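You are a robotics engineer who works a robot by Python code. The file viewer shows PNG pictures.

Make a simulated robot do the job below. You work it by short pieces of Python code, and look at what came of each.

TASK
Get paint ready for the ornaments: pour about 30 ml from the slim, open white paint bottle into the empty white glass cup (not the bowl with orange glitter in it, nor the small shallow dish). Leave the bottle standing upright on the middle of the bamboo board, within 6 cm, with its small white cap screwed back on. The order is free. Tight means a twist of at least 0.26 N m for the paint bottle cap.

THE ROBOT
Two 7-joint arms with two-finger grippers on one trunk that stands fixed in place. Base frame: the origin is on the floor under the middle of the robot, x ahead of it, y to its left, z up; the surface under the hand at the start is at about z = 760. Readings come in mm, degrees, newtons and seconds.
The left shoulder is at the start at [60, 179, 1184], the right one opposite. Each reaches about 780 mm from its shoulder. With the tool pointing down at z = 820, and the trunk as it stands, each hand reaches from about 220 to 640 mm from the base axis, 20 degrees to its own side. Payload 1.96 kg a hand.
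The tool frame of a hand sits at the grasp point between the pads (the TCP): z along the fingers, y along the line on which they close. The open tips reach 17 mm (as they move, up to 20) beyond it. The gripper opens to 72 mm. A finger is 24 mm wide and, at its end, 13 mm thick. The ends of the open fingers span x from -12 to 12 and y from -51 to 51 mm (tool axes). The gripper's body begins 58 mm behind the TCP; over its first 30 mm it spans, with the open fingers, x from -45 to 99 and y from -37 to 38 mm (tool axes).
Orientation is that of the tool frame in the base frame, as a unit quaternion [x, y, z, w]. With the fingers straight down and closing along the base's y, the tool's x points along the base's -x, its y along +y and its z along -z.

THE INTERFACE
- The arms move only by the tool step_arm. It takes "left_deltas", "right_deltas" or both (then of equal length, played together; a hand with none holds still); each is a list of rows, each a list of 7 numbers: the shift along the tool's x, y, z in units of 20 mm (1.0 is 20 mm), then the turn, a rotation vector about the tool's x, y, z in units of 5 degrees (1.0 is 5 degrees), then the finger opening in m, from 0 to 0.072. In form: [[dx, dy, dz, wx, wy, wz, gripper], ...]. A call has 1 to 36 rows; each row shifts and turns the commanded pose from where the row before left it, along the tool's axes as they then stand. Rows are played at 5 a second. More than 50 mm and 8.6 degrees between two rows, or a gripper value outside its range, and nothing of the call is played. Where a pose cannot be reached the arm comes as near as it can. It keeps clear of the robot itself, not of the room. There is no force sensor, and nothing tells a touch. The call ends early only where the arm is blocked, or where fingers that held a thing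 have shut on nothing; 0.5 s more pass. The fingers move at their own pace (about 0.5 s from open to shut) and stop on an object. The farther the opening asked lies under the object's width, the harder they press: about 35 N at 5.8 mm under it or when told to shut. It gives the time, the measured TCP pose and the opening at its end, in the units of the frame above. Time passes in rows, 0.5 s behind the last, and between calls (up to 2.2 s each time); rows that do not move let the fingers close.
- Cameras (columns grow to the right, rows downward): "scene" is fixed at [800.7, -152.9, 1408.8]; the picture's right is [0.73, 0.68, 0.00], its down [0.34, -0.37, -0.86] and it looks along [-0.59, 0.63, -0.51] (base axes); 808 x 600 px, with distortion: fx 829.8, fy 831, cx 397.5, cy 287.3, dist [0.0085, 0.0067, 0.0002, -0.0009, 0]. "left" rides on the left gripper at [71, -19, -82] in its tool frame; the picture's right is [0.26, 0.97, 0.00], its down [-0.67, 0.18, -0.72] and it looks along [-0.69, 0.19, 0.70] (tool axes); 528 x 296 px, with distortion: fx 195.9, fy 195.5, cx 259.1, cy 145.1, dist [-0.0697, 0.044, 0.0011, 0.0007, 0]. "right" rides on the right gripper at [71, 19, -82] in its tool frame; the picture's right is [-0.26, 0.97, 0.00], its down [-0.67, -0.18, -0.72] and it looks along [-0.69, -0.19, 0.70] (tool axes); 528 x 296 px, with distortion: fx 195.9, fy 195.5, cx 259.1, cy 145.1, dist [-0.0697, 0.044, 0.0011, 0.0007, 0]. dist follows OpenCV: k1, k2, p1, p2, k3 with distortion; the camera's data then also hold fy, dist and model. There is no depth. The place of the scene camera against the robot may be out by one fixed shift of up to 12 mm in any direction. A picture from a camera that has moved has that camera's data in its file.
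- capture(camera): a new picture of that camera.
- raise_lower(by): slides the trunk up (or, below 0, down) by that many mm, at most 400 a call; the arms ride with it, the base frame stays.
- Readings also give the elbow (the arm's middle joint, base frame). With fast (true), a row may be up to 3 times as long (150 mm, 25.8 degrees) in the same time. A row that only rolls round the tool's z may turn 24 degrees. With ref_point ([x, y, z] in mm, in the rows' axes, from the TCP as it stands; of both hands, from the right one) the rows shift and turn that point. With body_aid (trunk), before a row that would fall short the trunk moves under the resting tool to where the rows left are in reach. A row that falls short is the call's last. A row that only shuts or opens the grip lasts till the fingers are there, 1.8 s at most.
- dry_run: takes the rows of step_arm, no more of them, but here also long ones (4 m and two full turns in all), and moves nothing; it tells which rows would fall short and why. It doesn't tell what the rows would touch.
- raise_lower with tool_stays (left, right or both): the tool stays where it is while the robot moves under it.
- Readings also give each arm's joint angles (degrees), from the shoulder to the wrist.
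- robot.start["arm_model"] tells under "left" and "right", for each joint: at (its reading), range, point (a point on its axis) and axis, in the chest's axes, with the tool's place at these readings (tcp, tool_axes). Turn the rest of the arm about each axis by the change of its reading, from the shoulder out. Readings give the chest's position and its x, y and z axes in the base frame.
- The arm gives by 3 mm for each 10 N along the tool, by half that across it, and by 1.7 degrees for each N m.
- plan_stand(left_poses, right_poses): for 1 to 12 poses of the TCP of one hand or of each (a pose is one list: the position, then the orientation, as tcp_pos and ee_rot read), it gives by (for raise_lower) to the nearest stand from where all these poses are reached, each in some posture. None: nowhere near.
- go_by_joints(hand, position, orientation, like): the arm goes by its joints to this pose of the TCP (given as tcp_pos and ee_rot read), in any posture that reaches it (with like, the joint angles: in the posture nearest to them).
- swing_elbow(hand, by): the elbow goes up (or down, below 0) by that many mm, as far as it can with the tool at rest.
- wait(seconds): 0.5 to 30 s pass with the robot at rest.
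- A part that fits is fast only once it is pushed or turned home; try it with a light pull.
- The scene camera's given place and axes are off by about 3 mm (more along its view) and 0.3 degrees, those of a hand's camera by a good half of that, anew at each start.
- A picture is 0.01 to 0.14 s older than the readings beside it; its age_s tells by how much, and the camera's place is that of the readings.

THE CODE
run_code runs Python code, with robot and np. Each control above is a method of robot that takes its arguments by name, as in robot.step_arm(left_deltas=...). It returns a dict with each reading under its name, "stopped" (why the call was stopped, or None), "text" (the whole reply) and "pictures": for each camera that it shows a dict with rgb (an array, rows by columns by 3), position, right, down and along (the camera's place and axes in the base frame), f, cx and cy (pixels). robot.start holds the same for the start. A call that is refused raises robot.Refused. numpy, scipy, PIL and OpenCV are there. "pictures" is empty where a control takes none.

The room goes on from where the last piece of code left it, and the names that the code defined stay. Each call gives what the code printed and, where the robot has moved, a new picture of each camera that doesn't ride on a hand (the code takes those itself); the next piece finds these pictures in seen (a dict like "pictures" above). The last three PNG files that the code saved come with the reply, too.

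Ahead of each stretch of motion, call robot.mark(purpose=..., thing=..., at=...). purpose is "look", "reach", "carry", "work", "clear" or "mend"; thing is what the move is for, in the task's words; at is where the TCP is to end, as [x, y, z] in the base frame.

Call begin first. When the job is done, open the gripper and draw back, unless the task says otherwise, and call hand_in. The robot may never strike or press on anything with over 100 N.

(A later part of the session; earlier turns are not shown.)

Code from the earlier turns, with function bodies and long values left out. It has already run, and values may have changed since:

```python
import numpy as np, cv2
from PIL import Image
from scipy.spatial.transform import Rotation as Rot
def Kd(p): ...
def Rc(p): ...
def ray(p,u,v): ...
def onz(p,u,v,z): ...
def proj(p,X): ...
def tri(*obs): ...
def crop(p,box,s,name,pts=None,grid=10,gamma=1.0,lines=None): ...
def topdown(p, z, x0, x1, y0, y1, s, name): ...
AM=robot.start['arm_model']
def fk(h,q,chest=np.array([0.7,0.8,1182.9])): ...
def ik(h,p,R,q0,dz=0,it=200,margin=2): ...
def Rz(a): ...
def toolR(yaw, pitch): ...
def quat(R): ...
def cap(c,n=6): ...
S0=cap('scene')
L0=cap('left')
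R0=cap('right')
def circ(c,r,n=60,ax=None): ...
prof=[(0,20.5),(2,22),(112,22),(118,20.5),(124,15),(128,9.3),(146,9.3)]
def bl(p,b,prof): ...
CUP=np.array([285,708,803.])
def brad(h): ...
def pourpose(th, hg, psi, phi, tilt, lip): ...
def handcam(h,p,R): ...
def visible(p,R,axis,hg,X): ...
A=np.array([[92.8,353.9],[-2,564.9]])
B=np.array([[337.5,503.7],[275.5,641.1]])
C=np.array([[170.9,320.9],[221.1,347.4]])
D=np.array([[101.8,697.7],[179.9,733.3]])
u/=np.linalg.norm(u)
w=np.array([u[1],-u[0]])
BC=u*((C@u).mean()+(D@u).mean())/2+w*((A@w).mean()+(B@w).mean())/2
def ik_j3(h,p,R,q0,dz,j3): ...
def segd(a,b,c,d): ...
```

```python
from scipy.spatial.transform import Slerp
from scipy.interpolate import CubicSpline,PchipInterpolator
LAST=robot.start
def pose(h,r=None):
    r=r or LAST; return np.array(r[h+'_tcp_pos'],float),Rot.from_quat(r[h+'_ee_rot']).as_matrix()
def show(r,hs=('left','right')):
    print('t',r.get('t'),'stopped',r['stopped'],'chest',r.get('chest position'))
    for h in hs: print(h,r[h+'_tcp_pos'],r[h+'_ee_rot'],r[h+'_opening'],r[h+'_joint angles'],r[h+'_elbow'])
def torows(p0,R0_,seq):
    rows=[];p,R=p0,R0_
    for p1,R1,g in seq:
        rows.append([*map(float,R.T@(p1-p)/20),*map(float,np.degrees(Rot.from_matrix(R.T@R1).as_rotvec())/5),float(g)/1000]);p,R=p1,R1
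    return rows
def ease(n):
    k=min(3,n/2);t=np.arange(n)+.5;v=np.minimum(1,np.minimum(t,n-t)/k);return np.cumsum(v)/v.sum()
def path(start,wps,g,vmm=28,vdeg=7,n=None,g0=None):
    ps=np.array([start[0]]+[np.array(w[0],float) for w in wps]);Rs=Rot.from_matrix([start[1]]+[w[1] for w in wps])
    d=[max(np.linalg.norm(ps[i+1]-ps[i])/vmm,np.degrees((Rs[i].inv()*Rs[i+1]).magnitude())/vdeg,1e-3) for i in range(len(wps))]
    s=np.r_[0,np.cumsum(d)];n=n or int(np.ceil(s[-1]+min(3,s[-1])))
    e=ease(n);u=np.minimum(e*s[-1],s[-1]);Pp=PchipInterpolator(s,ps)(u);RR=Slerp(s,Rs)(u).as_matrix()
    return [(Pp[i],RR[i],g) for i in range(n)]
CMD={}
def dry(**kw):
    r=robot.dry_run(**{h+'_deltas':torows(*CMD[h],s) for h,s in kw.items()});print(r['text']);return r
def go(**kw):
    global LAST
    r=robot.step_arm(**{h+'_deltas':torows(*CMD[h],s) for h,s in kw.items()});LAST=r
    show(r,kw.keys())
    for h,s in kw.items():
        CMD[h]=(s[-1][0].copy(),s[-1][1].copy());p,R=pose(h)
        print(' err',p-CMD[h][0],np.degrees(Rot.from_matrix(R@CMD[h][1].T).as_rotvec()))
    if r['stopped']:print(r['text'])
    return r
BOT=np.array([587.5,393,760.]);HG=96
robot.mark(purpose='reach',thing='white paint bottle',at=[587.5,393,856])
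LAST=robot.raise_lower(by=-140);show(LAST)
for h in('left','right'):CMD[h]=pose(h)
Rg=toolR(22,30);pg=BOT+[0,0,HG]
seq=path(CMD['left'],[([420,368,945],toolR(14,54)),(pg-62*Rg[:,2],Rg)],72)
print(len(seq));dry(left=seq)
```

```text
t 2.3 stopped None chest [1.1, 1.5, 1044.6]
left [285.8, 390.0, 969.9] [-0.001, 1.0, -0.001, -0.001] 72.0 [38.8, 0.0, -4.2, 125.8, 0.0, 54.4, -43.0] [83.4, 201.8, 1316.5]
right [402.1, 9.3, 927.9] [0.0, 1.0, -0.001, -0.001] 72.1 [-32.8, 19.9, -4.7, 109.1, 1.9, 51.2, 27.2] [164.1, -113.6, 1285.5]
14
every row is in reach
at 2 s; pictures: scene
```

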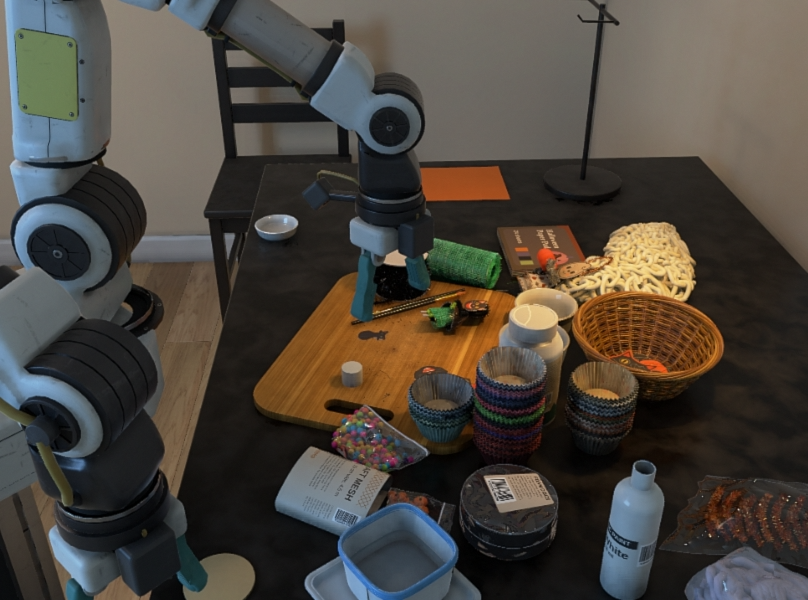

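```python
L1=cap('left',4);R1=cap('right',4);S1=cap('scene',4);P1=pose('left')
go(left=seq)
L2=cap('left',4);S2=cap('scene',3);P2=pose('left')
crop(L1,(0,0,528,296),3,'a.png',lines=bl(L1,BOT,prof),grid=20)
crop(L2,(0,0,528,296),3,'b.png',lines=bl(L2,BOT,prof),grid=20)
crop(R1,(0,0,528,296),3,'c.png',lines=bl(R1,BOT,prof),grid=20)
```

```text
t 6.3 stopped None chest [2.1, 2.0, 1043.5]
left [535.8, 370.5, 888.6] [-0.164, 0.85, 0.094, 0.491] 72.0 [-17.0, 44.1, -43.1, 119.7, 163.5, 37.3, -139.6] [262.6, 141.2, 1218.9]
 err [-1.9 -2.4  1.6] [-0.1 -0.  -0.2]
at 6 s; pictures: scene, a.png, b.png, c.png
```

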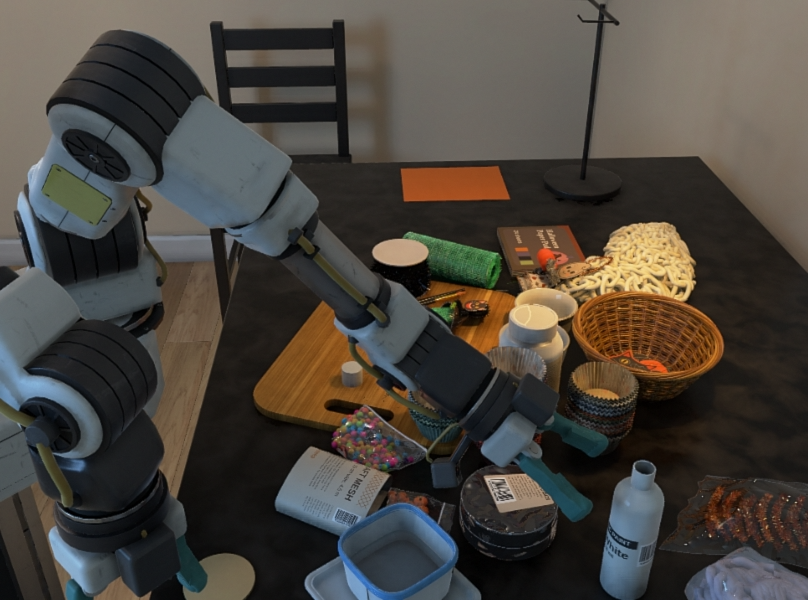

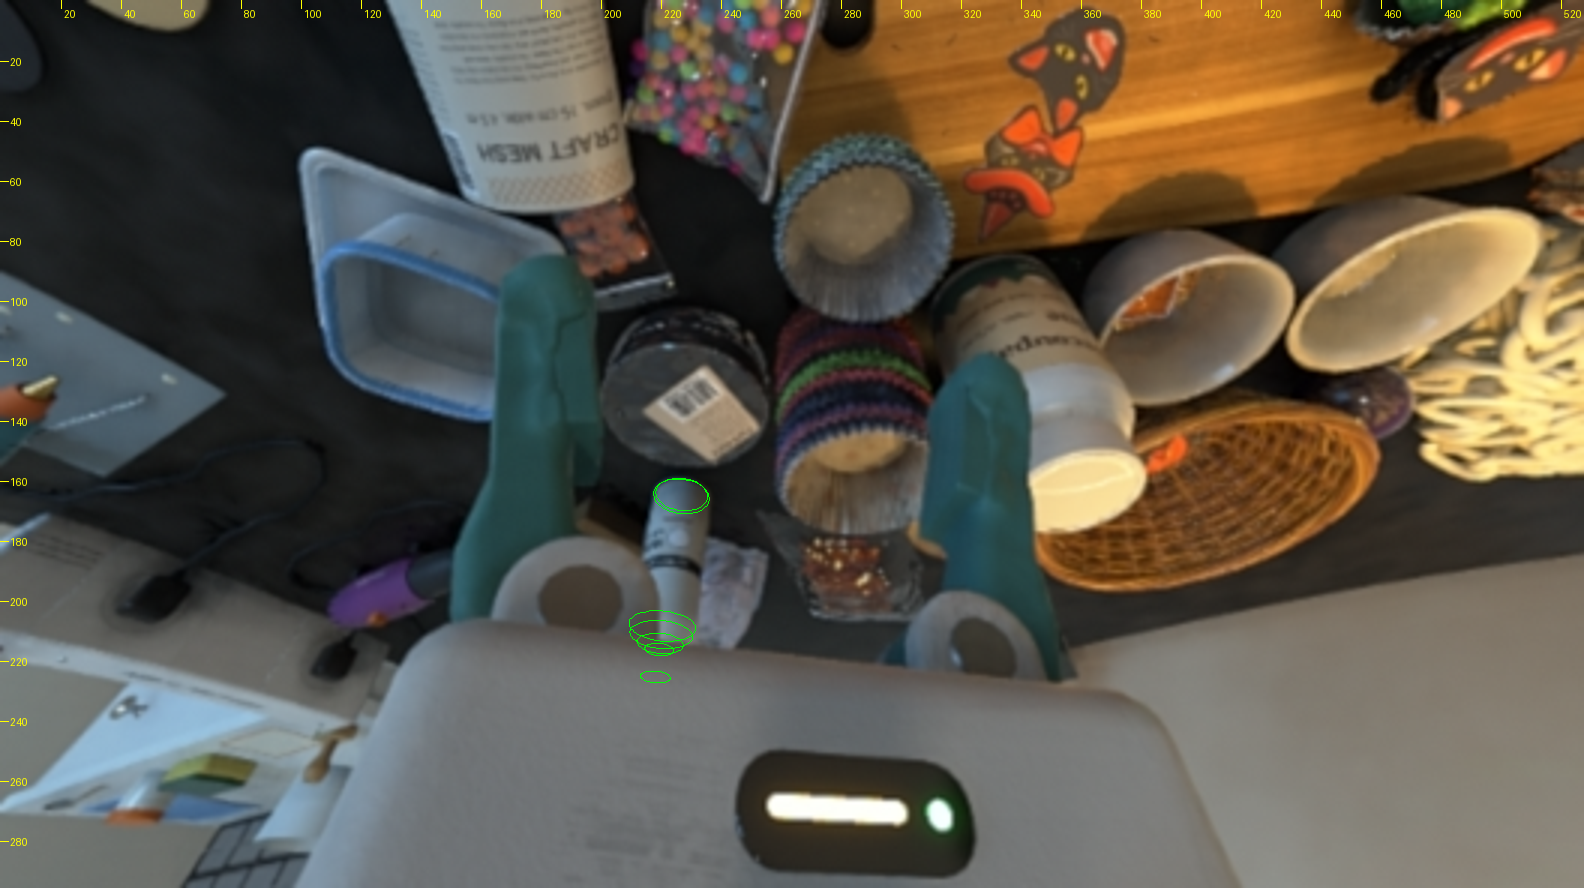

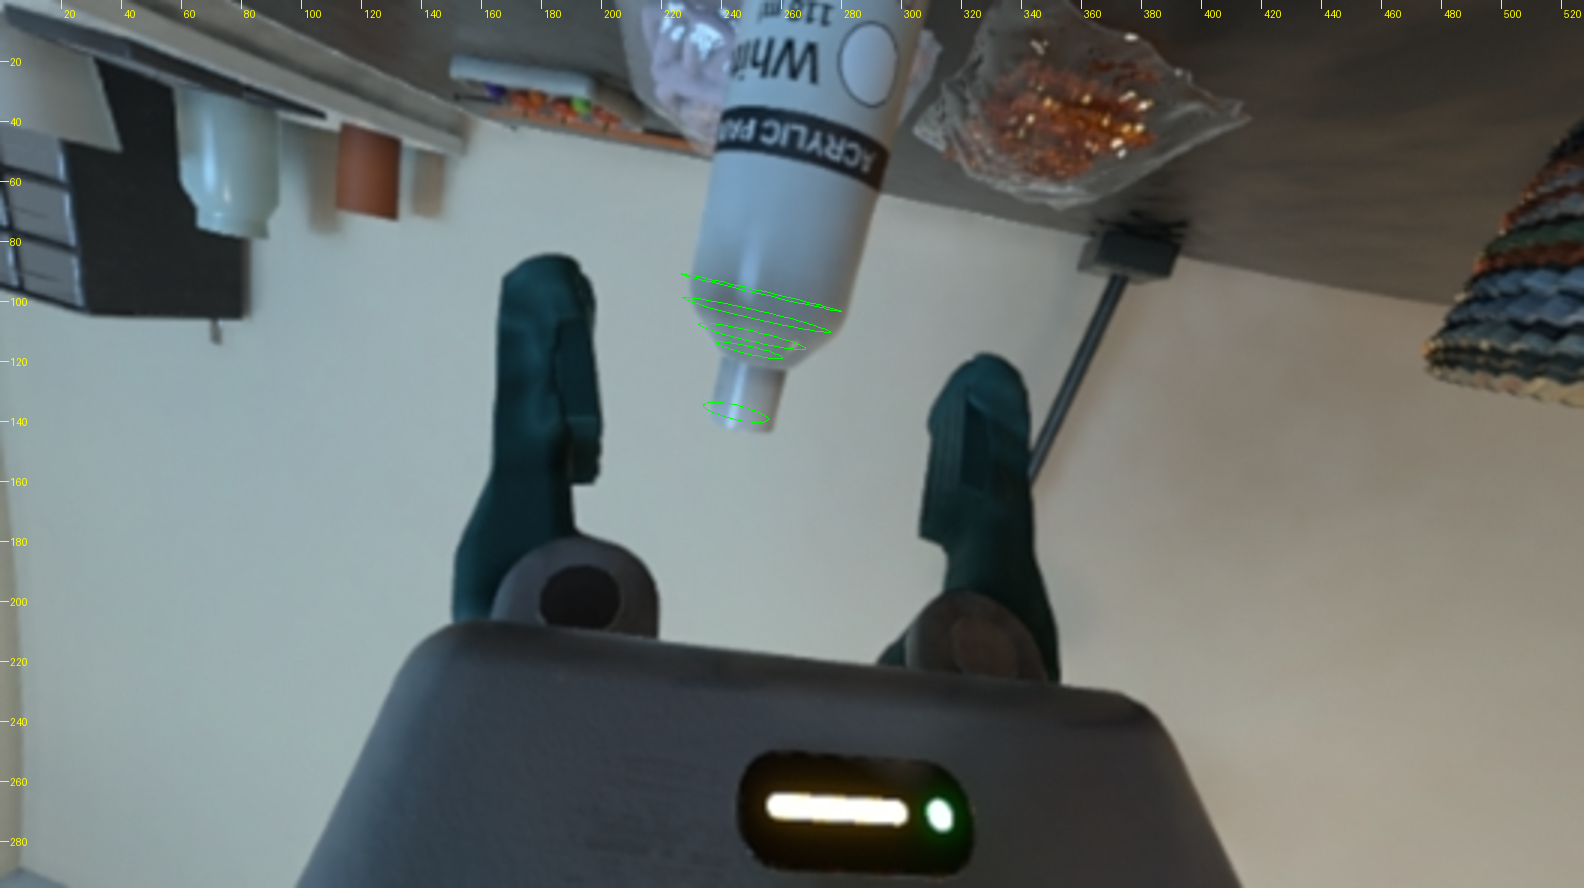

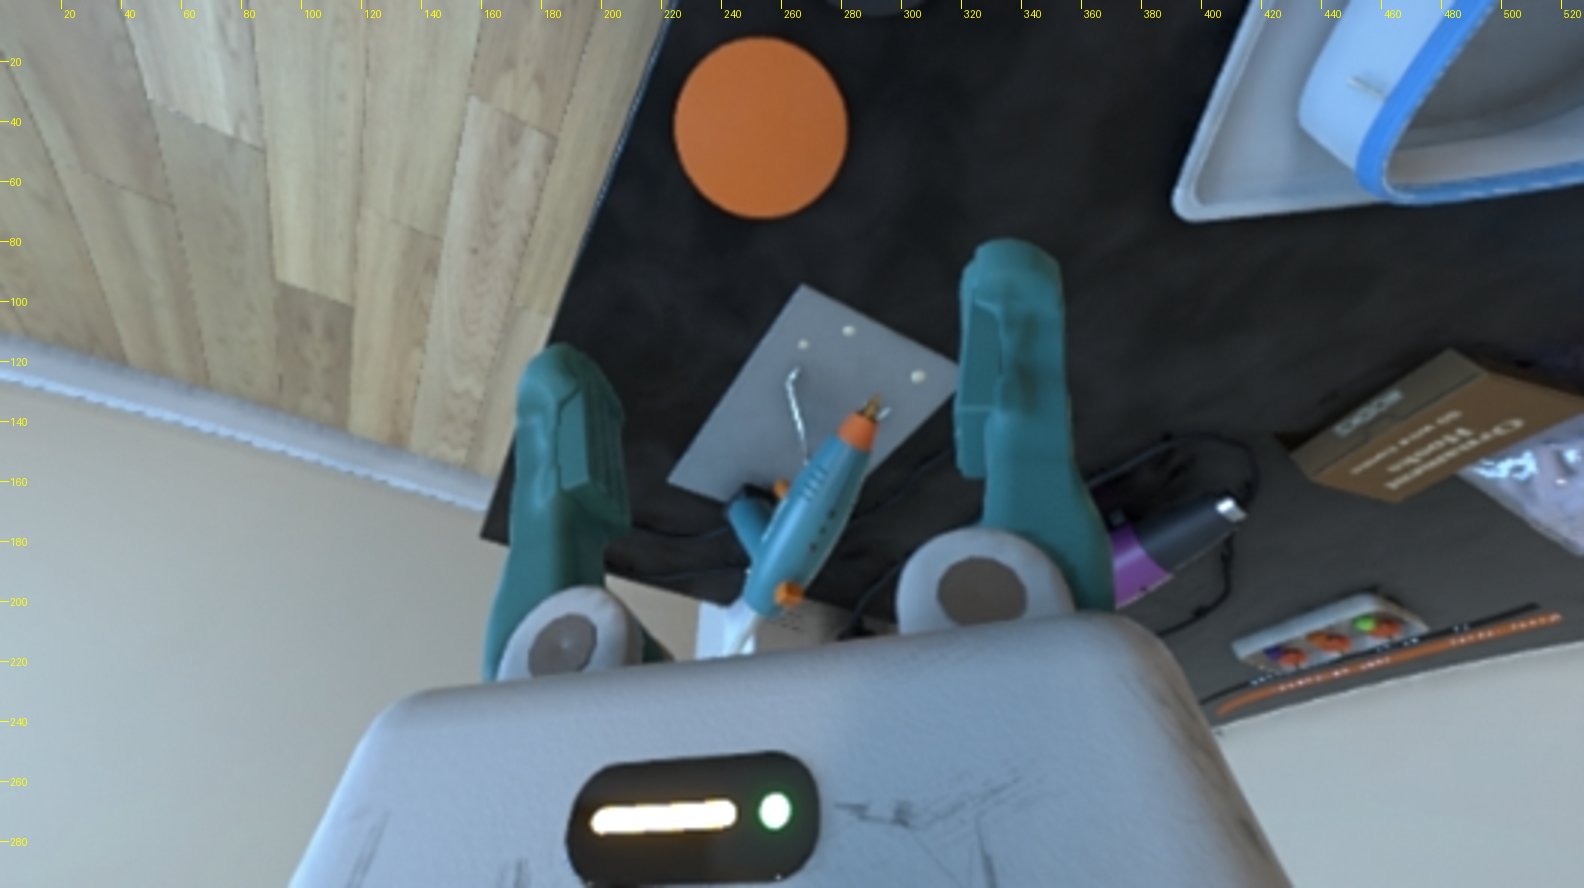

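```python
r=robot.capture(camera='left');print(r['text'])
r=dry(left=path(CMD['left'],[(pg,Rg)],72));print({k:v for k,v in r.items() if k!='pictures'})
def sim(h,q,seq,dz=-139,pr=True,step=1):
    q=np.array(q,float);worst=0;Q=[]
    pp,RR=fk(h,q,np.array([0.7,0.8,1182.9+dz]))[:2]
    for i,(p,R,g) in enumerate(seq):
        sl=Slerp([0,1],Rot.from_matrix([RR,R]))
        for f in (0.5,1): q,e,pts=ik(h,pp+(p-pp)*f,sl(f).as_matrix(),q,dz,it=40,margin=0.5)
        pp,RR=p,R;worst=max(worst,e);Q.append(q)
        if pr and (i%step==0 or i==len(seq)-1):print(i,q,round(e,3),pts[3].round(),pts[5].round())
    return np.array(Q),worst
sim('left',[38.8,0,-4.2,125.8,0,54.4,-43],seq)
crop(L2,(200,0,320,160),7,'a.png',lines=bl(L2,BOT,prof+[(60,22),(40,22)]))
```

```text
taken
every row is in reach
{'stopped': None, 'text': 'every row is in reach', 'every row is in reach': ''}
0 [ 38.7   0.5  -4.1 125.7   0.8  53.3 -42.8] 0.0 [  86.  203. 1314.] [ 287.  389. 1158.]
1 [ 38.4   0.2  -3.7 126.2   3.   50.6 -42.3] 0.0 [  85.  202. 1314.] [ 288.  385. 1157.]
2 [ 37.7  -0.   -3.1 127.2   6.8  45.5 -41.7] 0.0 [  85.  200. 1315.] [ 290.  377. 1153.]
3 [ 36.9   0.3  -2.2 128.5  11.8  38.7 -41.7] 0.0 [  87.  200. 1314.] [ 293.  368. 1145.]
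4 [ 36.    1.3  -1.3 129.7  18.1  31.2 -43.2] 0.0 [  92.  202. 1314.] [ 298.  360. 1135.]
5 [ 35.5   3.1   0.1 130.7  27.2  23.3 -47.9] 0.0 [  99.  206. 1312.] [ 303.  351. 1121.]
6 [ 36.8   5.7   3.3 131.2  43.2  15.6 -59.8] 0.0 [ 109.  213. 1310.] [ 309.  344. 1105.]
7 [ 44.4   9.5  13.4 130.8  71.7   8.7 -85.8] 0.0 [ 120.  227. 1305.] [ 319.  337. 1088.]
8 [  36.6   13.8    7.8  129.5  128.9    9.  -140. ] 0.0 [ 140.  232. 1299.] [ 332.  331. 1069.]
9 [  21.2   19.1   -6.1  127.6  151.5   16.4 -157.3] 0.0 [ 171.  225. 1288.] [ 346.  324. 1047.]
10 [  14.3   25.5  -11.4  124.7  163.2   23.8 -163.9] 0.0 [ 200.  221. 1274.] [ 361.  319. 1022.]
11 [  -2.3   33.9  -27.8  121.6  163.5   31.1 -153.4] 0.001 [ 236.  187. 1252.] [ 375.  315. 1000.]
12 [ -13.1   41.9  -39.1  119.3  163.5   35.7 -143.1] 0.0 [ 259.  154. 1228.] [384. 313. 986.]
13 [ -17.    45.6  -43.3  118.5  163.5   37.2 -138.5] 0.0 [ 267.  139. 1216.] [387. 312. 981.]
at 6 s; pictures: scene, a.png
```

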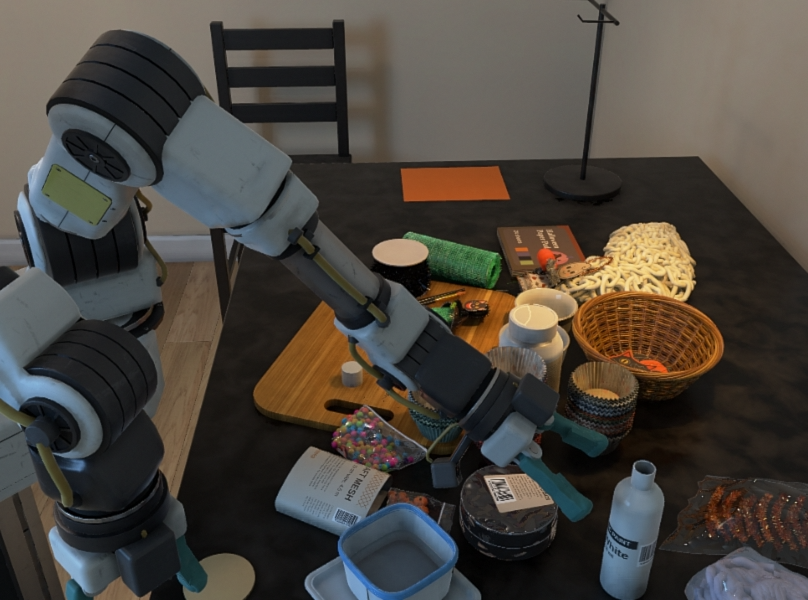

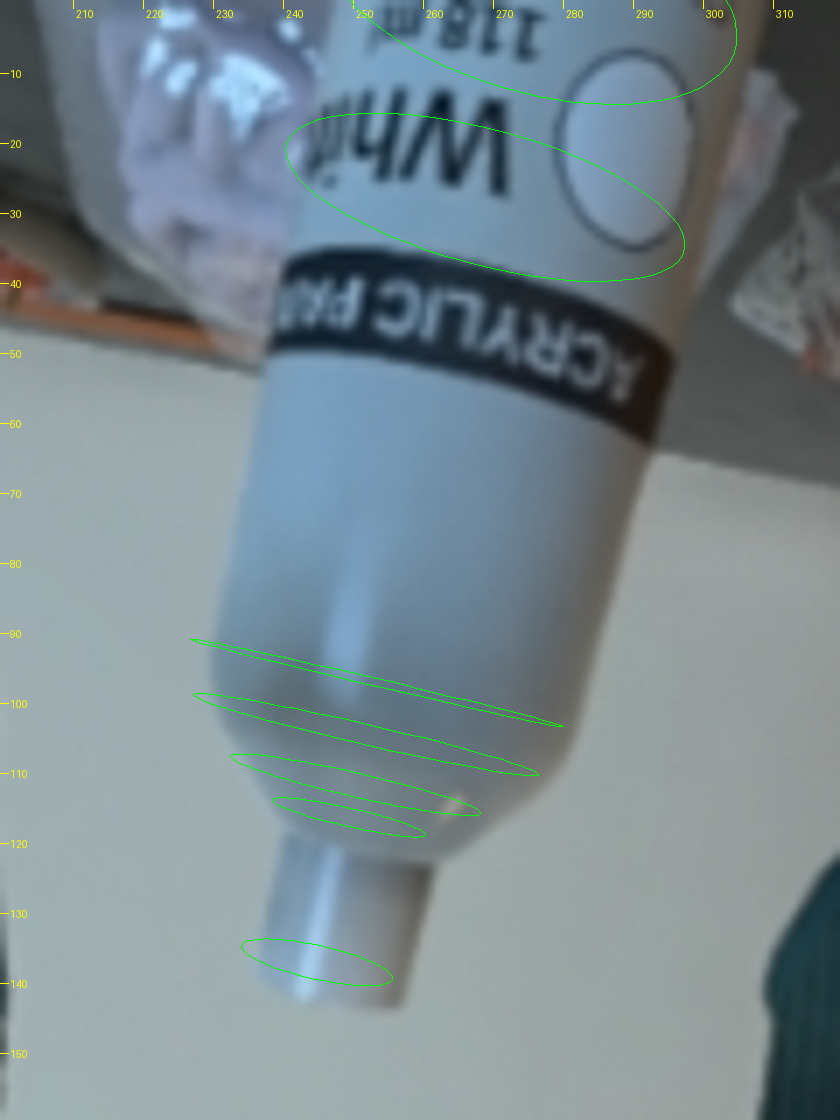

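```python
crop(L0,(140,75,240,225),7,'a.png',gamma=0.7)
crop(L0,(280,105,380,240),7,'b.png',gamma=0.7)
im1=crop(R0,(150,100,240,240),7,'c.png',gamma=0.7);im2=crop(R0,(290,70,380,225),7,'c.png',gamma=0.7)
im=Image.new('RGB',(1260,1085));im.paste(im1,(0,0));im.paste(im2,(630,0));im.save('c.png')
print(L2['position'],handcam('left',*P2)['position'],L2['along'],handcam('left',*P2)['along'])
for h,p in(('left',L0),('right',R0)):
    a,R=pose(h,robot.start);print(R.T@(p['position']-a),(Rc(p)@R).round(4).tolist())
for p,(a,R) in((L1,P1),(L2,P2)):print(R.T@(p['position']-a),(Rc(p)@R).round(4).tolist())
```

```text
[444.1 315.9 868.9] [443.1 314.5 867. ] [0.8 0.5 0.2] [0.8 0.5 0.3]
[ 72.1 -17.5 -81.7] [[0.2617, 0.9651, 0.0001], [-0.673, 0.1826, -0.7167], [-0.6918, 0.1875, 0.6973]]
[ 70.3  20.6 -80.3] [[-0.2628, 0.9648, 0.0001], [-0.6733, -0.1833, -0.7163], [-0.6911, -0.1883, 0.6978]]
[ 70.9 -18.  -82.4] [[0.2607, 0.9654, 0.0003], [-0.6739, 0.1822, -0.716], [-0.6914, 0.1864, 0.6981]]
[ 69.8 -16.6 -81.4] [[0.2608, 0.9654, -0.0023], [-0.6765, 0.181, -0.7139], [-0.6887, 0.1877, 0.7002]]
at 6 s; pictures: a.png, b.png, c.png
```

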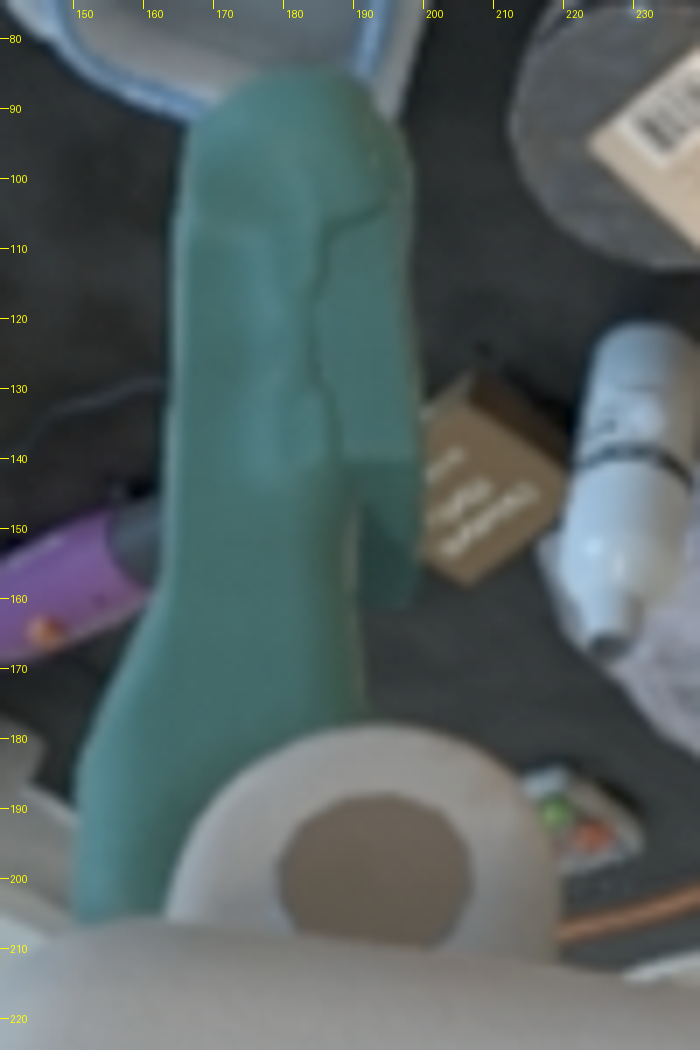

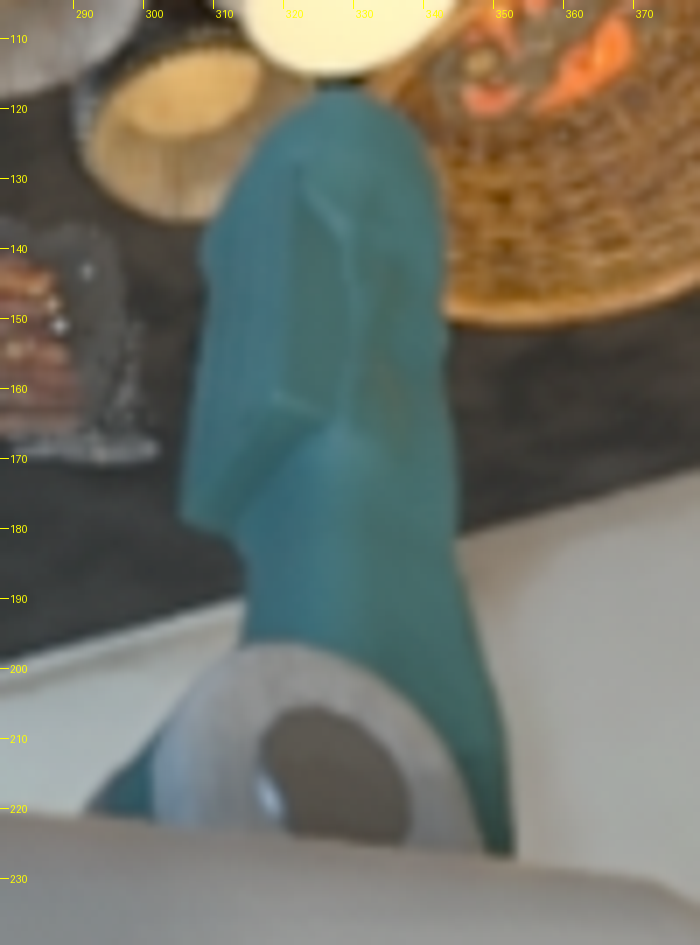

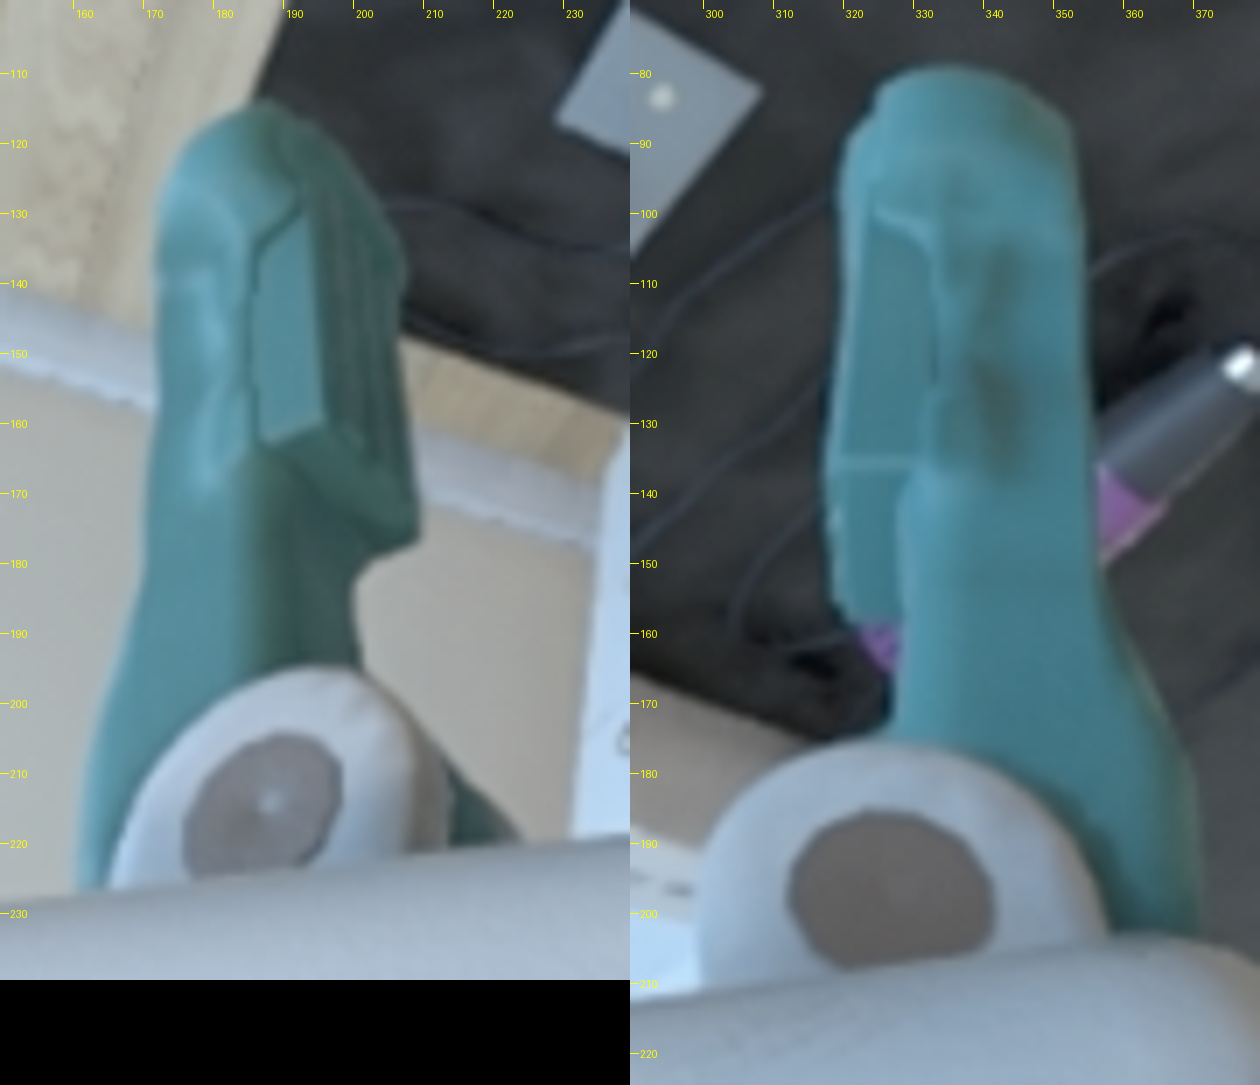

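```python
np.set_printoptions(precision=2)
TC={'left':dict(position=np.array([71.,-19,-82]),right=np.array([0.2617,0.9651,0]),down=np.array([-0.6735,0.1826,-0.7163]),along=np.array([-0.6913,0.1875,0.6978])),
    'right':dict(position=np.array([71.,19,-82]),right=np.array([-0.2617,0.9651,0]),down=np.array([-0.6735,-0.1826,-0.7163]),along=np.array([-0.6913,-0.1875,0.6978]))}
for h in TC: TC[h].update({k:L0[k] for k in('f','fy','cx','cy','dist')})
def handcam(h,p,R):
    q=dict(TC[h]);q['position']=p+R@TC[h]['position']
    for k in('right','down','along'):q[k]=R@TC[h][k]
    return q
def onx(c,u,v,x):
    o,r=ray(c,u,v);return o+r*(x-o[0])/r[0]
for h,prs in(('left',[((193,199.8),(327.4,216.8),14),((199.3,140.3),(318.5,161),12),((197,161),(305,179),-12)]),('right',[((187,215.3),(326.8,197),14),((195.7,158.8),(318.8,135.6),12),((209.5,177),(321,158.5),-12)])):
    for a,b,x in prs: print(h,onx(TC[h],*a,x),onx(TC[h],*b,x))
# bottle outline in L2
E=[(236.6,56),(233.2,75),(229.8,94),(291.2,65),(286.3,84),(281.9,102)]
Lc=handcam('left',*CMD['left'])
def axisfit(cam,E,r,x0):
    from scipy.optimize import least_squares
    def f(x):
        out=[]
        for u,v in E:
            o,d=ray(cam,u,v);n=np.array([-d[1],d[0]]);n/=np.linalg.norm(n);out.append(abs(n@(x-o[:2]))-r)
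        return out
    s=least_squares(f,x0);return s.x,s.fun
for cam in(L2,Lc,handcam('left',*P2)):
    x,res=axisfit(cam,E,22,BOT[:2]);o,d=ray(cam,256.8,143.3);t=np.linalg.norm(x-o[:2])/np.linalg.norm(d[:2]);print(x,res,o+t*d)
```

```text
left [ 14.   -24.31 -52.94] [ 14.    21.04 -53.03]
left [ 12.   -27.88 -26.08] [ 12.    24.97 -25.41]
left [-12.   -29.58 -18.08] [-12.    30.61 -18.33]
right [ 14.   -22.79 -52.32] [ 14.    24.95 -52.08]
right [ 12.   -27.52 -23.55] [ 12.    28.37 -23.45]
right [-12.   -33.32 -16.48] [-12.    29.79 -16.43]
[591.71 397.43] [ 0.26 -0.01 -0.25 -0.01 -0.07  0.07] [586.82 405.72 910.64]
[593.51 397.35] [ 0.26 -0.01 -0.26 -0.02 -0.07  0.09] [588.57 405.67 908.91]
[591.71 394.74] [ 0.28 -0.01 -0.28 -0.04 -0.07  0.11] [586.76 403.14 910.51]
at 6 s; pictures: none, as the robot has not moved
```

```python
np.set_printoptions(precision=1)
TC['left']['position']=np.array([72.5,-19.3,-82.3]);TC['right']['position']=np.array([69.5,19.3,-81.7])
pg=np.array([591,396,856.])
s1=path(CMD['left'],[(pg,Rg)],72,vmm=20)
Q,_=sim('left',LAST['left_joint angles'],s1,step=9)
for psi,phi in((-20,50),(-10,48),(0,45)):
    print(psi,phi)
    def pp(t,lh): return pourpose(30,HG,psi,phi,t,CUP+[0,0,lh]-Rz(psi)@np.array([5,0,0]))[:2]
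    s2=path((pg,Rg),[(pg+[-3,0,50],Rg),([560,440,975],toolR(25,30)),([450,600,990],toolR(psi+90-phi,30)),pp(30,160),pp(58,70),pp(75,28),pp(100,25)],36)
    sim('left',Q[-1],s2,step=2)
```

```text
0 [ -16.6   46.   -43.   117.9  163.5   37.1 -138.3] 0.0 [ 269.  140. 1214.] [389. 313. 980.]
6 [  -9.5   56.6  -38.7  101.9  162.8   33.2 -134.4] 0.0 [ 300.  160. 1171.] [440. 335. 950.]
-20 50
0 [  -9.6   55.7  -38.8  102.2  162.1   32.8 -134.2] 0.0 [ 298.  160. 1175.] [440. 335. 955.]
2 [  -9.9   48.8  -39.3  104.5  157.1   29.6 -133.2] 0.0 [ 280.  162. 1203.] [438. 335. 992.]
4 [  -7.8   38.6  -39.3  106.7  148.2   24.1 -130.6] 0.0 [ 250.  174. 1239.] [ 427.  348. 1045.]
6 [  -0.7   33.1  -37.3  107.3  137.7   23.4 -126.5] 0.001 [ 230.  197. 1256.] [ 406.  382. 1071.]
8 [   8.8   32.3  -35.6  106.1  125.3   28.8 -120.7] 0.0 [ 222.  224. 1258.] [ 377.  431. 1078.]
10 [  17.6   34.2  -36.4  102.6  115.1   36.6 -115.2] 0.0 [ 220.  250. 1252.] [ 344.  485. 1082.]
12 [  25.3   37.4  -38.1   98.3  108.9   45.  -112.4] 0.0 [ 218.  277. 1243.] [ 307.  534. 1084.]
14 [  30.    39.6  -41.2   94.9  101.5   48.9 -110.2] 0.0 [ 214.  294. 1236.] [ 273.  568. 1092.]
16 [  35.3   42.6  -44.6   91.8   95.7   52.5 -111.2] 0.0 [ 209.  314. 1227.] [ 230.  599. 1094.]
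18 [  41.3   46.2  -46.2   88.5   91.7   54.5 -114.4] 0.0 [ 202.  336. 1214.] [ 188.  625. 1088.]
20 [  45.3   49.9  -47.4   86.    89.4   54.  -118.1] 0.001 [ 197.  353. 1201.] [ 161.  641. 1077.]
22 [  43.7   52.9  -49.4   86.    87.5   48.8 -120.9] 0.0 [ 207.  355. 1190.] [ 165.  641. 1063.]
24 [  38.6   58.1  -51.6   87.    85.6   38.3 -123. ] 0.0 [ 230.  349. 1169.] [ 192.  631. 1033.]
26 [  33.    65.1  -54.5   86.6   82.    28.7 -120.5] 0.0 [ 256.  340. 1140.] [223. 619. 999.]
28 [  26.1   75.   -60.9   84.9   74.2   23.6 -109.7] 0.0 [ 284.  322. 1099.] [254. 608. 970.]
30 [ 18.8  87.  -71.6  82.9  64.6  25.9 -94.8] 0.0 [ 305.  296. 1048.] [285. 597. 955.]
32 [ 15.3  94.4 -78.6  81.4  58.9  29.4 -87. ] 0.0 [ 310.  282. 1017.] [305. 589. 951.]
33 [ 14.9  95.2 -79.4  81.3  58.1  29.9 -86.2] 0.0 [ 310.  280. 1014.] [307. 589. 951.]
-10 48
0 [  -9.6   55.7  -38.8  102.2  162.1   32.8 -134.2] 0.0 [ 298.  160. 1175.] [440. 335. 955.]
2 [  -9.9   48.8  -39.3  104.5  157.1   29.6 -133.2] 0.0 [ 280.  162. 1203.] [438. 335. 992.]
4 [  -7.8   38.6  -39.3  106.7  148.2   24.1 -130.6] 0.0 [ 250.  174. 1239.] [ 427.  348. 1045.]
6 [  -1.6   33.3  -37.9  107.4  139.3   22.7 -127. ] 0.001 [ 231.  194. 1255.] [ 407.  379. 1071.]
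8 [   5.8   32.3  -37.   106.8  131.6   24.9 -122.9] 0.0 [ 224.  216. 1258.] [ 383.  419. 1078.]
10 [  13.8   33.1  -37.   104.6  123.7   28.6 -117.8] 0.0 [ 220.  239. 1256.] [ 354.  465. 1082.]
12 [  20.5   34.7  -38.1  102.4  118.3   32.9 -114.2] 0.0 [ 217.  260. 1251.] [ 321.  505. 1084.]
14 [  25.4   35.8  -40.4  100.2  108.    35.1 -109.5] 0.0 [ 211.  275. 1248.] [ 288.  537. 1092.]
16 [  30.7   38.3  -43.8   98.    99.4   38.9 -108. ] 0.0 [ 208.  294. 1241.] [ 246.  569. 1093.]
18 [  36.1   42.2  -46.4   95.4   94.7   42.2 -110. ] 0.0 [ 205.  315. 1229.] [ 204.  597. 1087.]
20 [  39.8   46.3  -48.2   93.1   92.2   42.8 -112.8] 0.001 [ 205.  333. 1215.] [ 176.  614. 1075.]
22 [  38.4   50.   -50.1   92.4   89.    38.4 -113.7] 0.0 [ 216.  336. 1201.] [ 181.  616. 1061.]
24 [  33.6   57.1  -52.8   91.3   83.7   30.4 -111. ] 0.0 [ 242.  333. 1174.] [ 209.  611. 1030.]
26 [  27.8   67.2  -57.8   88.7   75.3   25.5 -101.2] 0.0 [ 272.  323. 1132.] [240. 605. 996.]
28 [ 21.4  80.4 -66.6  84.6  65.5  27.  -86.4] 0.0 [ 298.  306. 1076.] [272. 600. 966.]
30 [ 16.8  92.1 -76.2  80.2  56.2  33.3 -74.2] 0.0 [ 308.  288. 1027.] [304. 594. 952.]
32 [ 15.1  97.9 -81.8  77.3  50.4  38.3 -69.1] 0.001 [ 308.  281. 1003.] [324. 590. 948.]
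33 [ 15.   98.4 -82.5  77.   49.7  38.9 -68.7] 0.0 [ 308.  280. 1001.] [326. 590. 948.]
0 45
0 [  -9.6   55.7  -38.8  102.2  162.1   32.8 -134.2] 0.0 [ 298.  160. 1175.] [440. 335. 955.]
2 [  -9.9   48.8  -39.3  104.5  157.1   29.6 -133.2] 0.0 [ 280.  162. 1202.] [438. 335. 992.]
4 [  -7.8   38.7  -39.3  106.7  148.3   24.1 -130.6] 0.0 [ 250.  174. 1239.] [ 427.  348. 1045.]
6 [  -2.6   33.5  -38.5  107.4  140.9   22.  -127.4] 0.001 [ 231.  192. 1255.] [ 408.  377. 1071.]
8 [   1.9   32.9  -39.5  107.1  139.1   21.1 -125.4] 0.001 [ 227.  205. 1257.] [ 389.  408. 1078.]
10 [   8.3   33.3  -39.5  105.5  135.7   20.9 -122.1] 0.0 [ 225.  224. 1256.] [ 367.  445. 1082.]
12 [  13.9   34.1  -40.1  104.3  133.7   20.8 -119.5] 0.001 [ 222.  241. 1253.] [ 342.  478. 1084.]
14 [  22.4   32.8  -37.   103.   119.9   19.2 -113.3] 0.0 [ 208.  262. 1257.] [ 312.  509. 1091.]
16 [  30.3   33.3  -36.8  101.8  103.6   21.1 -106.2] 0.0 [ 197.  282. 1255.] [ 269.  542. 1092.]
18 [  35.5   36.6  -39.6  100.1   95.    24.7 -104.7] 0.0 [ 195.  302. 1246.] [ 227.  571. 1085.]
20 [  38.8   40.5  -41.8   98.3   90.6   26.  -105.7] 0.001 [ 197.  318. 1233.] [ 199.  589. 1073.]
22 [  36.8   45.   -44.7   97.    83.6   23.1 -102. ] 0.0 [ 212.  322. 1218.] [ 203.  593. 1057.]
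24 [ 30.1  55.6 -51.4  94.   72.1  20.6 -89.8] 0.0 [ 249.  319. 1180.] [ 231.  593. 1025.]
26 [ 23.   70.2 -60.8  89.2  62.4  23.9 -75.1] 0.0 [ 287.  307. 1120.] [262. 593. 990.]
28 [ 18.4  84.4 -69.6  83.   53.9  31.  -62.5] 0.0 [ 305.  294. 1059.] [293. 593. 961.]
30 [ 16.5  94.1 -77.3  76.4  45.5  40.1 -54.7] 0.0 [ 308.  287. 1018.] [324. 593. 946.]
32 [ 16.3  98.3 -81.7  72.2  40.1  46.2 -52.4] 0.0 [ 306.  286. 1001.] [343. 593. 942.]
33 [ 16.3  98.7 -82.2  71.7  39.4  46.9 -52.3] 0.0 [ 305.  286. 1000.] [345. 593. 942.]
at 6 s; pictures: none, as the robot has not moved
```

```python
robot.mark(purpose='reach',thing='white paint bottle',at=pg.tolist())
go(left=s1+[(pg,Rg,52),(pg,Rg,34)])
L3=cap('left',4);S3=cap('scene',3);P3=pose('left')
crop(L3,(0,0,528,296),3,'a.png',lines=bl(handcam('left',*CMD['left']),[591,396,760],prof),grid=20)
crop(S3,(540,420,710,600),6,'b.png',lines=bl(S0,[589,392.5,760],prof))
```

```text
t 9.4 stopped None chest [2.3, 2.1, 1043.5]
left [591.6, 393.6, 857.1] [-0.164, 0.85, 0.094, 0.491] 40.9 [-10.4, 55.7, -39.3, 103.2, 162.8, 33.6, -134.4] [296.3, 158.7, 1175.3]
 err [ 0.6 -2.4  1.1] [-0.1 -0.  -0.2]
at 9 s; pictures: scene, a.png, b.png
```

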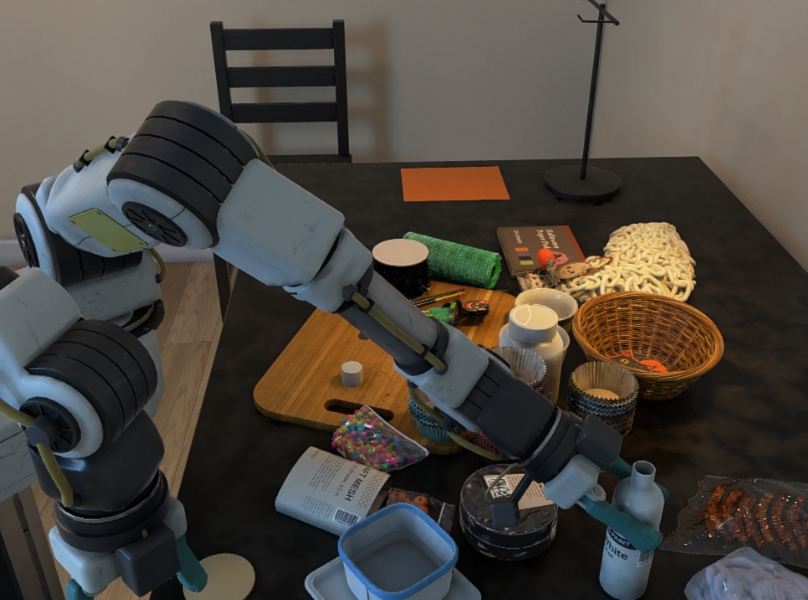

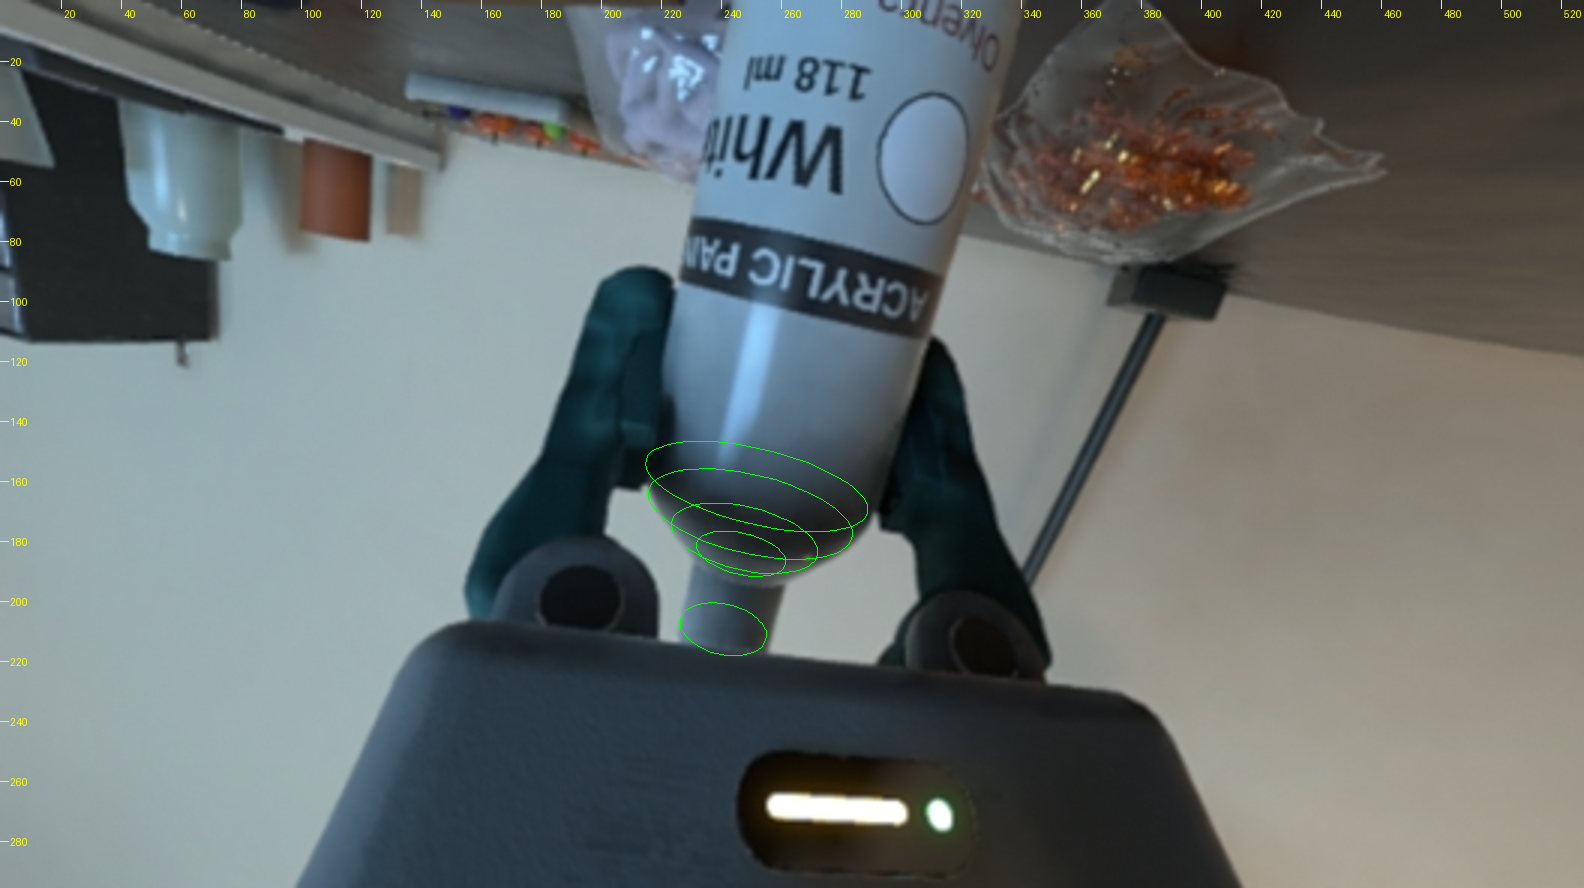

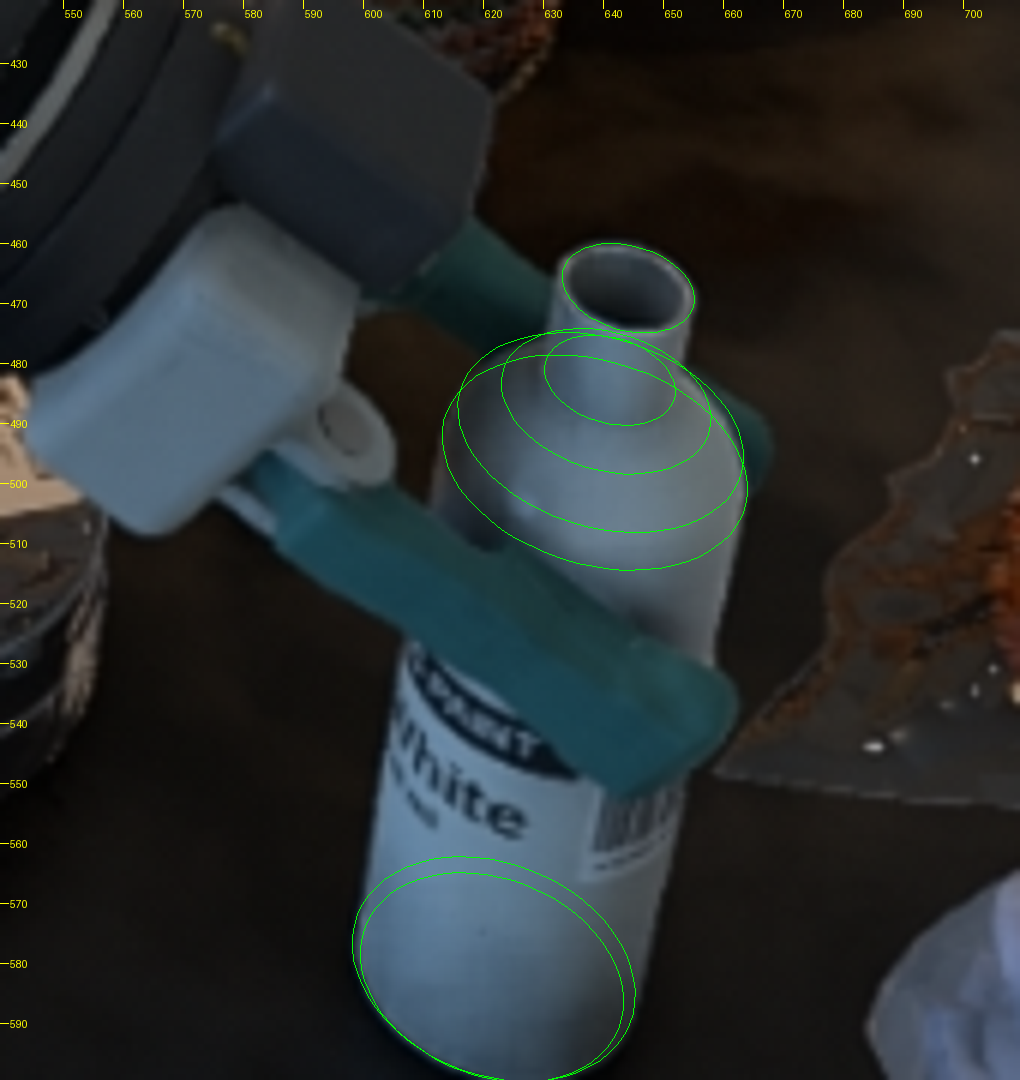

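```python
mask=np.zeros((296,528),np.uint8)
poly=np.array([(98,296),(135,217),(148,207),(157,205),(154,195),(160,178),(180,153),(197,97),(206,89),(218,88),(225,94),(241,0),(341,0),(309,111),(317,118),(326,155),(350,218),(349,227),(378,232),(414,296)])
cv2.fillPoly(mask,[poly],1)
cv2.fillPoly(mask,[np.array([(203,163),(214,162),(220,177),(229,188),(226,213),(219,212),(219,196),(212,184),(202,179)]),np.array([(292,171),(292,177),(304,181),(304,207),(292,220),(256,217),(261,194),(280,186)])],0)
def vis2(cam,X):
    o=cam['position'];uv=proj(cam,X);ok=(uv[:,0]>3)&(uv[:,0]<524)&(uv[:,1]>3)&(uv[:,1]<292)
    ij=np.clip(np.round(uv).astype(int),0,[527,295]);ok&=mask[ij[:,1],ij[:,0]]==0
    W=X+(o-X)*((CUP[2]-X[:,2])/(o[2]-X[:,2]))[:,None]
    return ok&((np.linalg.norm(W[:,:2]-CUP[:2],axis=1)<41)|(X[:,2]>=CUP[2]))
psi=-30
for lh in (25,32,40,48):
  for off in (0,14):
    for phi in (10,16,22,28,40,48,56):
        lip=CUP+[0,0,lh]+Rz(psi)@np.array([-4,off,0]);p,R,ax=pourpose(30,HG,psi,phi,85,lip);cam=handcam('left',p,R)
        v=vis2(cam,circ([*CUP[:2],776],34,37)[:-1]);v0=vis2(cam,circ([*CUP[:2],766],29,37)[:-1]);st=vis2(cam,np.array([lip+ax*3-[0,0,k] for k in range(0,72,6)]))
        f=lambda v:''.join('#' if k else '.' for k in v)
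        if v.sum()>2:print(lh,off,phi,f(v),f(v0),f(st))
```

```text
25 0 40 ...####............................. ..............................#..... .#..........
25 0 48 ...##.......................#....... ..####.............................. .##.........
25 14 48 ....###....................###...... ...........................#####.... .##.........
25 14 56 ...###....................####...... ...###....................####...... .#######....
32 0 40 ....##.......................##..... ..............................##.... .#.........#
32 0 48 ..####......................#....... ....#.......................##...... .##.........
32 14 10 .#####.............................# .................................... ........#...
32 14 16 .##...###.......................###. #####............................... .#.......##.
32 14 22 .......###.....................###.. ########.........................### .#.......###
32 14 28 .........##...................###... ##########.....................##### .#........##
32 14 40 ............................####.... ..........##................#######. .#.........#
32 14 48 .....#.....................#####.... ...........................######... .##.........
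32 14 56 ...###...................######..... ....##...................######..... .#######....
40 0 10 ########..........................## .................................... ........##..
40 0 16 #########.......................#### ######.............................. .#.......##.
40 0 22 ......#####....................##### ########.........................### .#.......###
40 0 28 ..........#...................#####. ##########......................#### .#........##
40 0 40 .............................###.... .............................####... .#.........#
40 0 48 ..####.....................###...... ............................###..... .##.........
40 0 56 .###......................##........ .####.....................###....... .#######....
40 14 10 ########.........................### .................................... ........####
40 14 16 ##########.....................##### #######...........................## .#.......###
40 14 22 ###########...................###### #########.......................#### .#.......###
40 14 28 #.....######.................####### ##########....................###### .#........##
40 14 40 ...........##..............#######.. .......#####................######## .#.........#
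40 14 48 ..........................#######... ...........##.............########.. .##.........
40 14 56 ...###...................######..... .........................######..... .#######....
48 0 10 #########........................### .####............................... ........####
48 0 16 ##########......................#### ########..........................## .#.......###
48 0 22 ###########....................##### ##########......................#### .#.......###
48 0 28 ......######..................###### ###########....................##### .#........##
48 0 40 ............#...............#####... ..........##.................######. .#.........#
48 0 48 ....#......................####..... ...........................#####.... .##.........
48 0 56 .###......................###....... ...#......................####...... .#######....
48 14 10 ##########......................#### #######............................# ........####
48 14 16 ###########...................###### #########.......................#### .#.......###
48 14 22 ###########...................###### ##########.....................##### .#.......###
48 14 28 ############.................####### ###########...................###### .#........##
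48 14 40 .........####..............########. ############................######## .#.........#
48 14 48 ............#.............#######... ..........###.............#########. .##.........
48 14 56 ....#....................######..... .............#..........########.... .#######....
at 9 s; pictures: none, as the robot has not moved
```

```python
crop(S0,(390,210,640,345),6,'a.png',gamma=0.8)
crop(L0,(380,0,528,125),9,'b.png',gamma=0.8)
print('roll end',onz(S0,494,270,787),onz(S0,488,288,762),onz(S0,405,246,787))
print('orange',tri((S0,546,257),(L0,490,42)))
print('face',tri((S0,571,270),(L0,471,62)))
print('cat',tri((S0,476,305),(L0,421,4),(L1,504,20)))
print('pattern',tri((S0,533,279),(L0,462,33)))
print('spool',onz(S0,400,286,772),onz(S0,400,252,830))
```

```text
roll end [157.2 759.4 787. ] [158.7 744.8 762. ] [  4.3 725.2 787. ]
orange (array([224.3, 794.5, 819.6]), [np.float64(0.7564112099076317), np.float64(0.7564112099075122)])
face (array([257.1, 817.5, 802.7]), [np.float64(1.738421046485843), np.float64(1.7384210464858583)])
cat (array([204.5, 653.6, 792. ]), [np.float64(0.4690286292811134), np.float64(1.3503033617102909), np.float64(1.5594804875595796)])
pattern (array([224.1, 762.7, 794. ]), [np.float64(2.3599490001169117), np.float64(2.3599490001168535)])
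spool [ 67.1 645.  772. ] [ 66.8 645.3 830. ]
at 9 s; pictures: a.png, b.png
```

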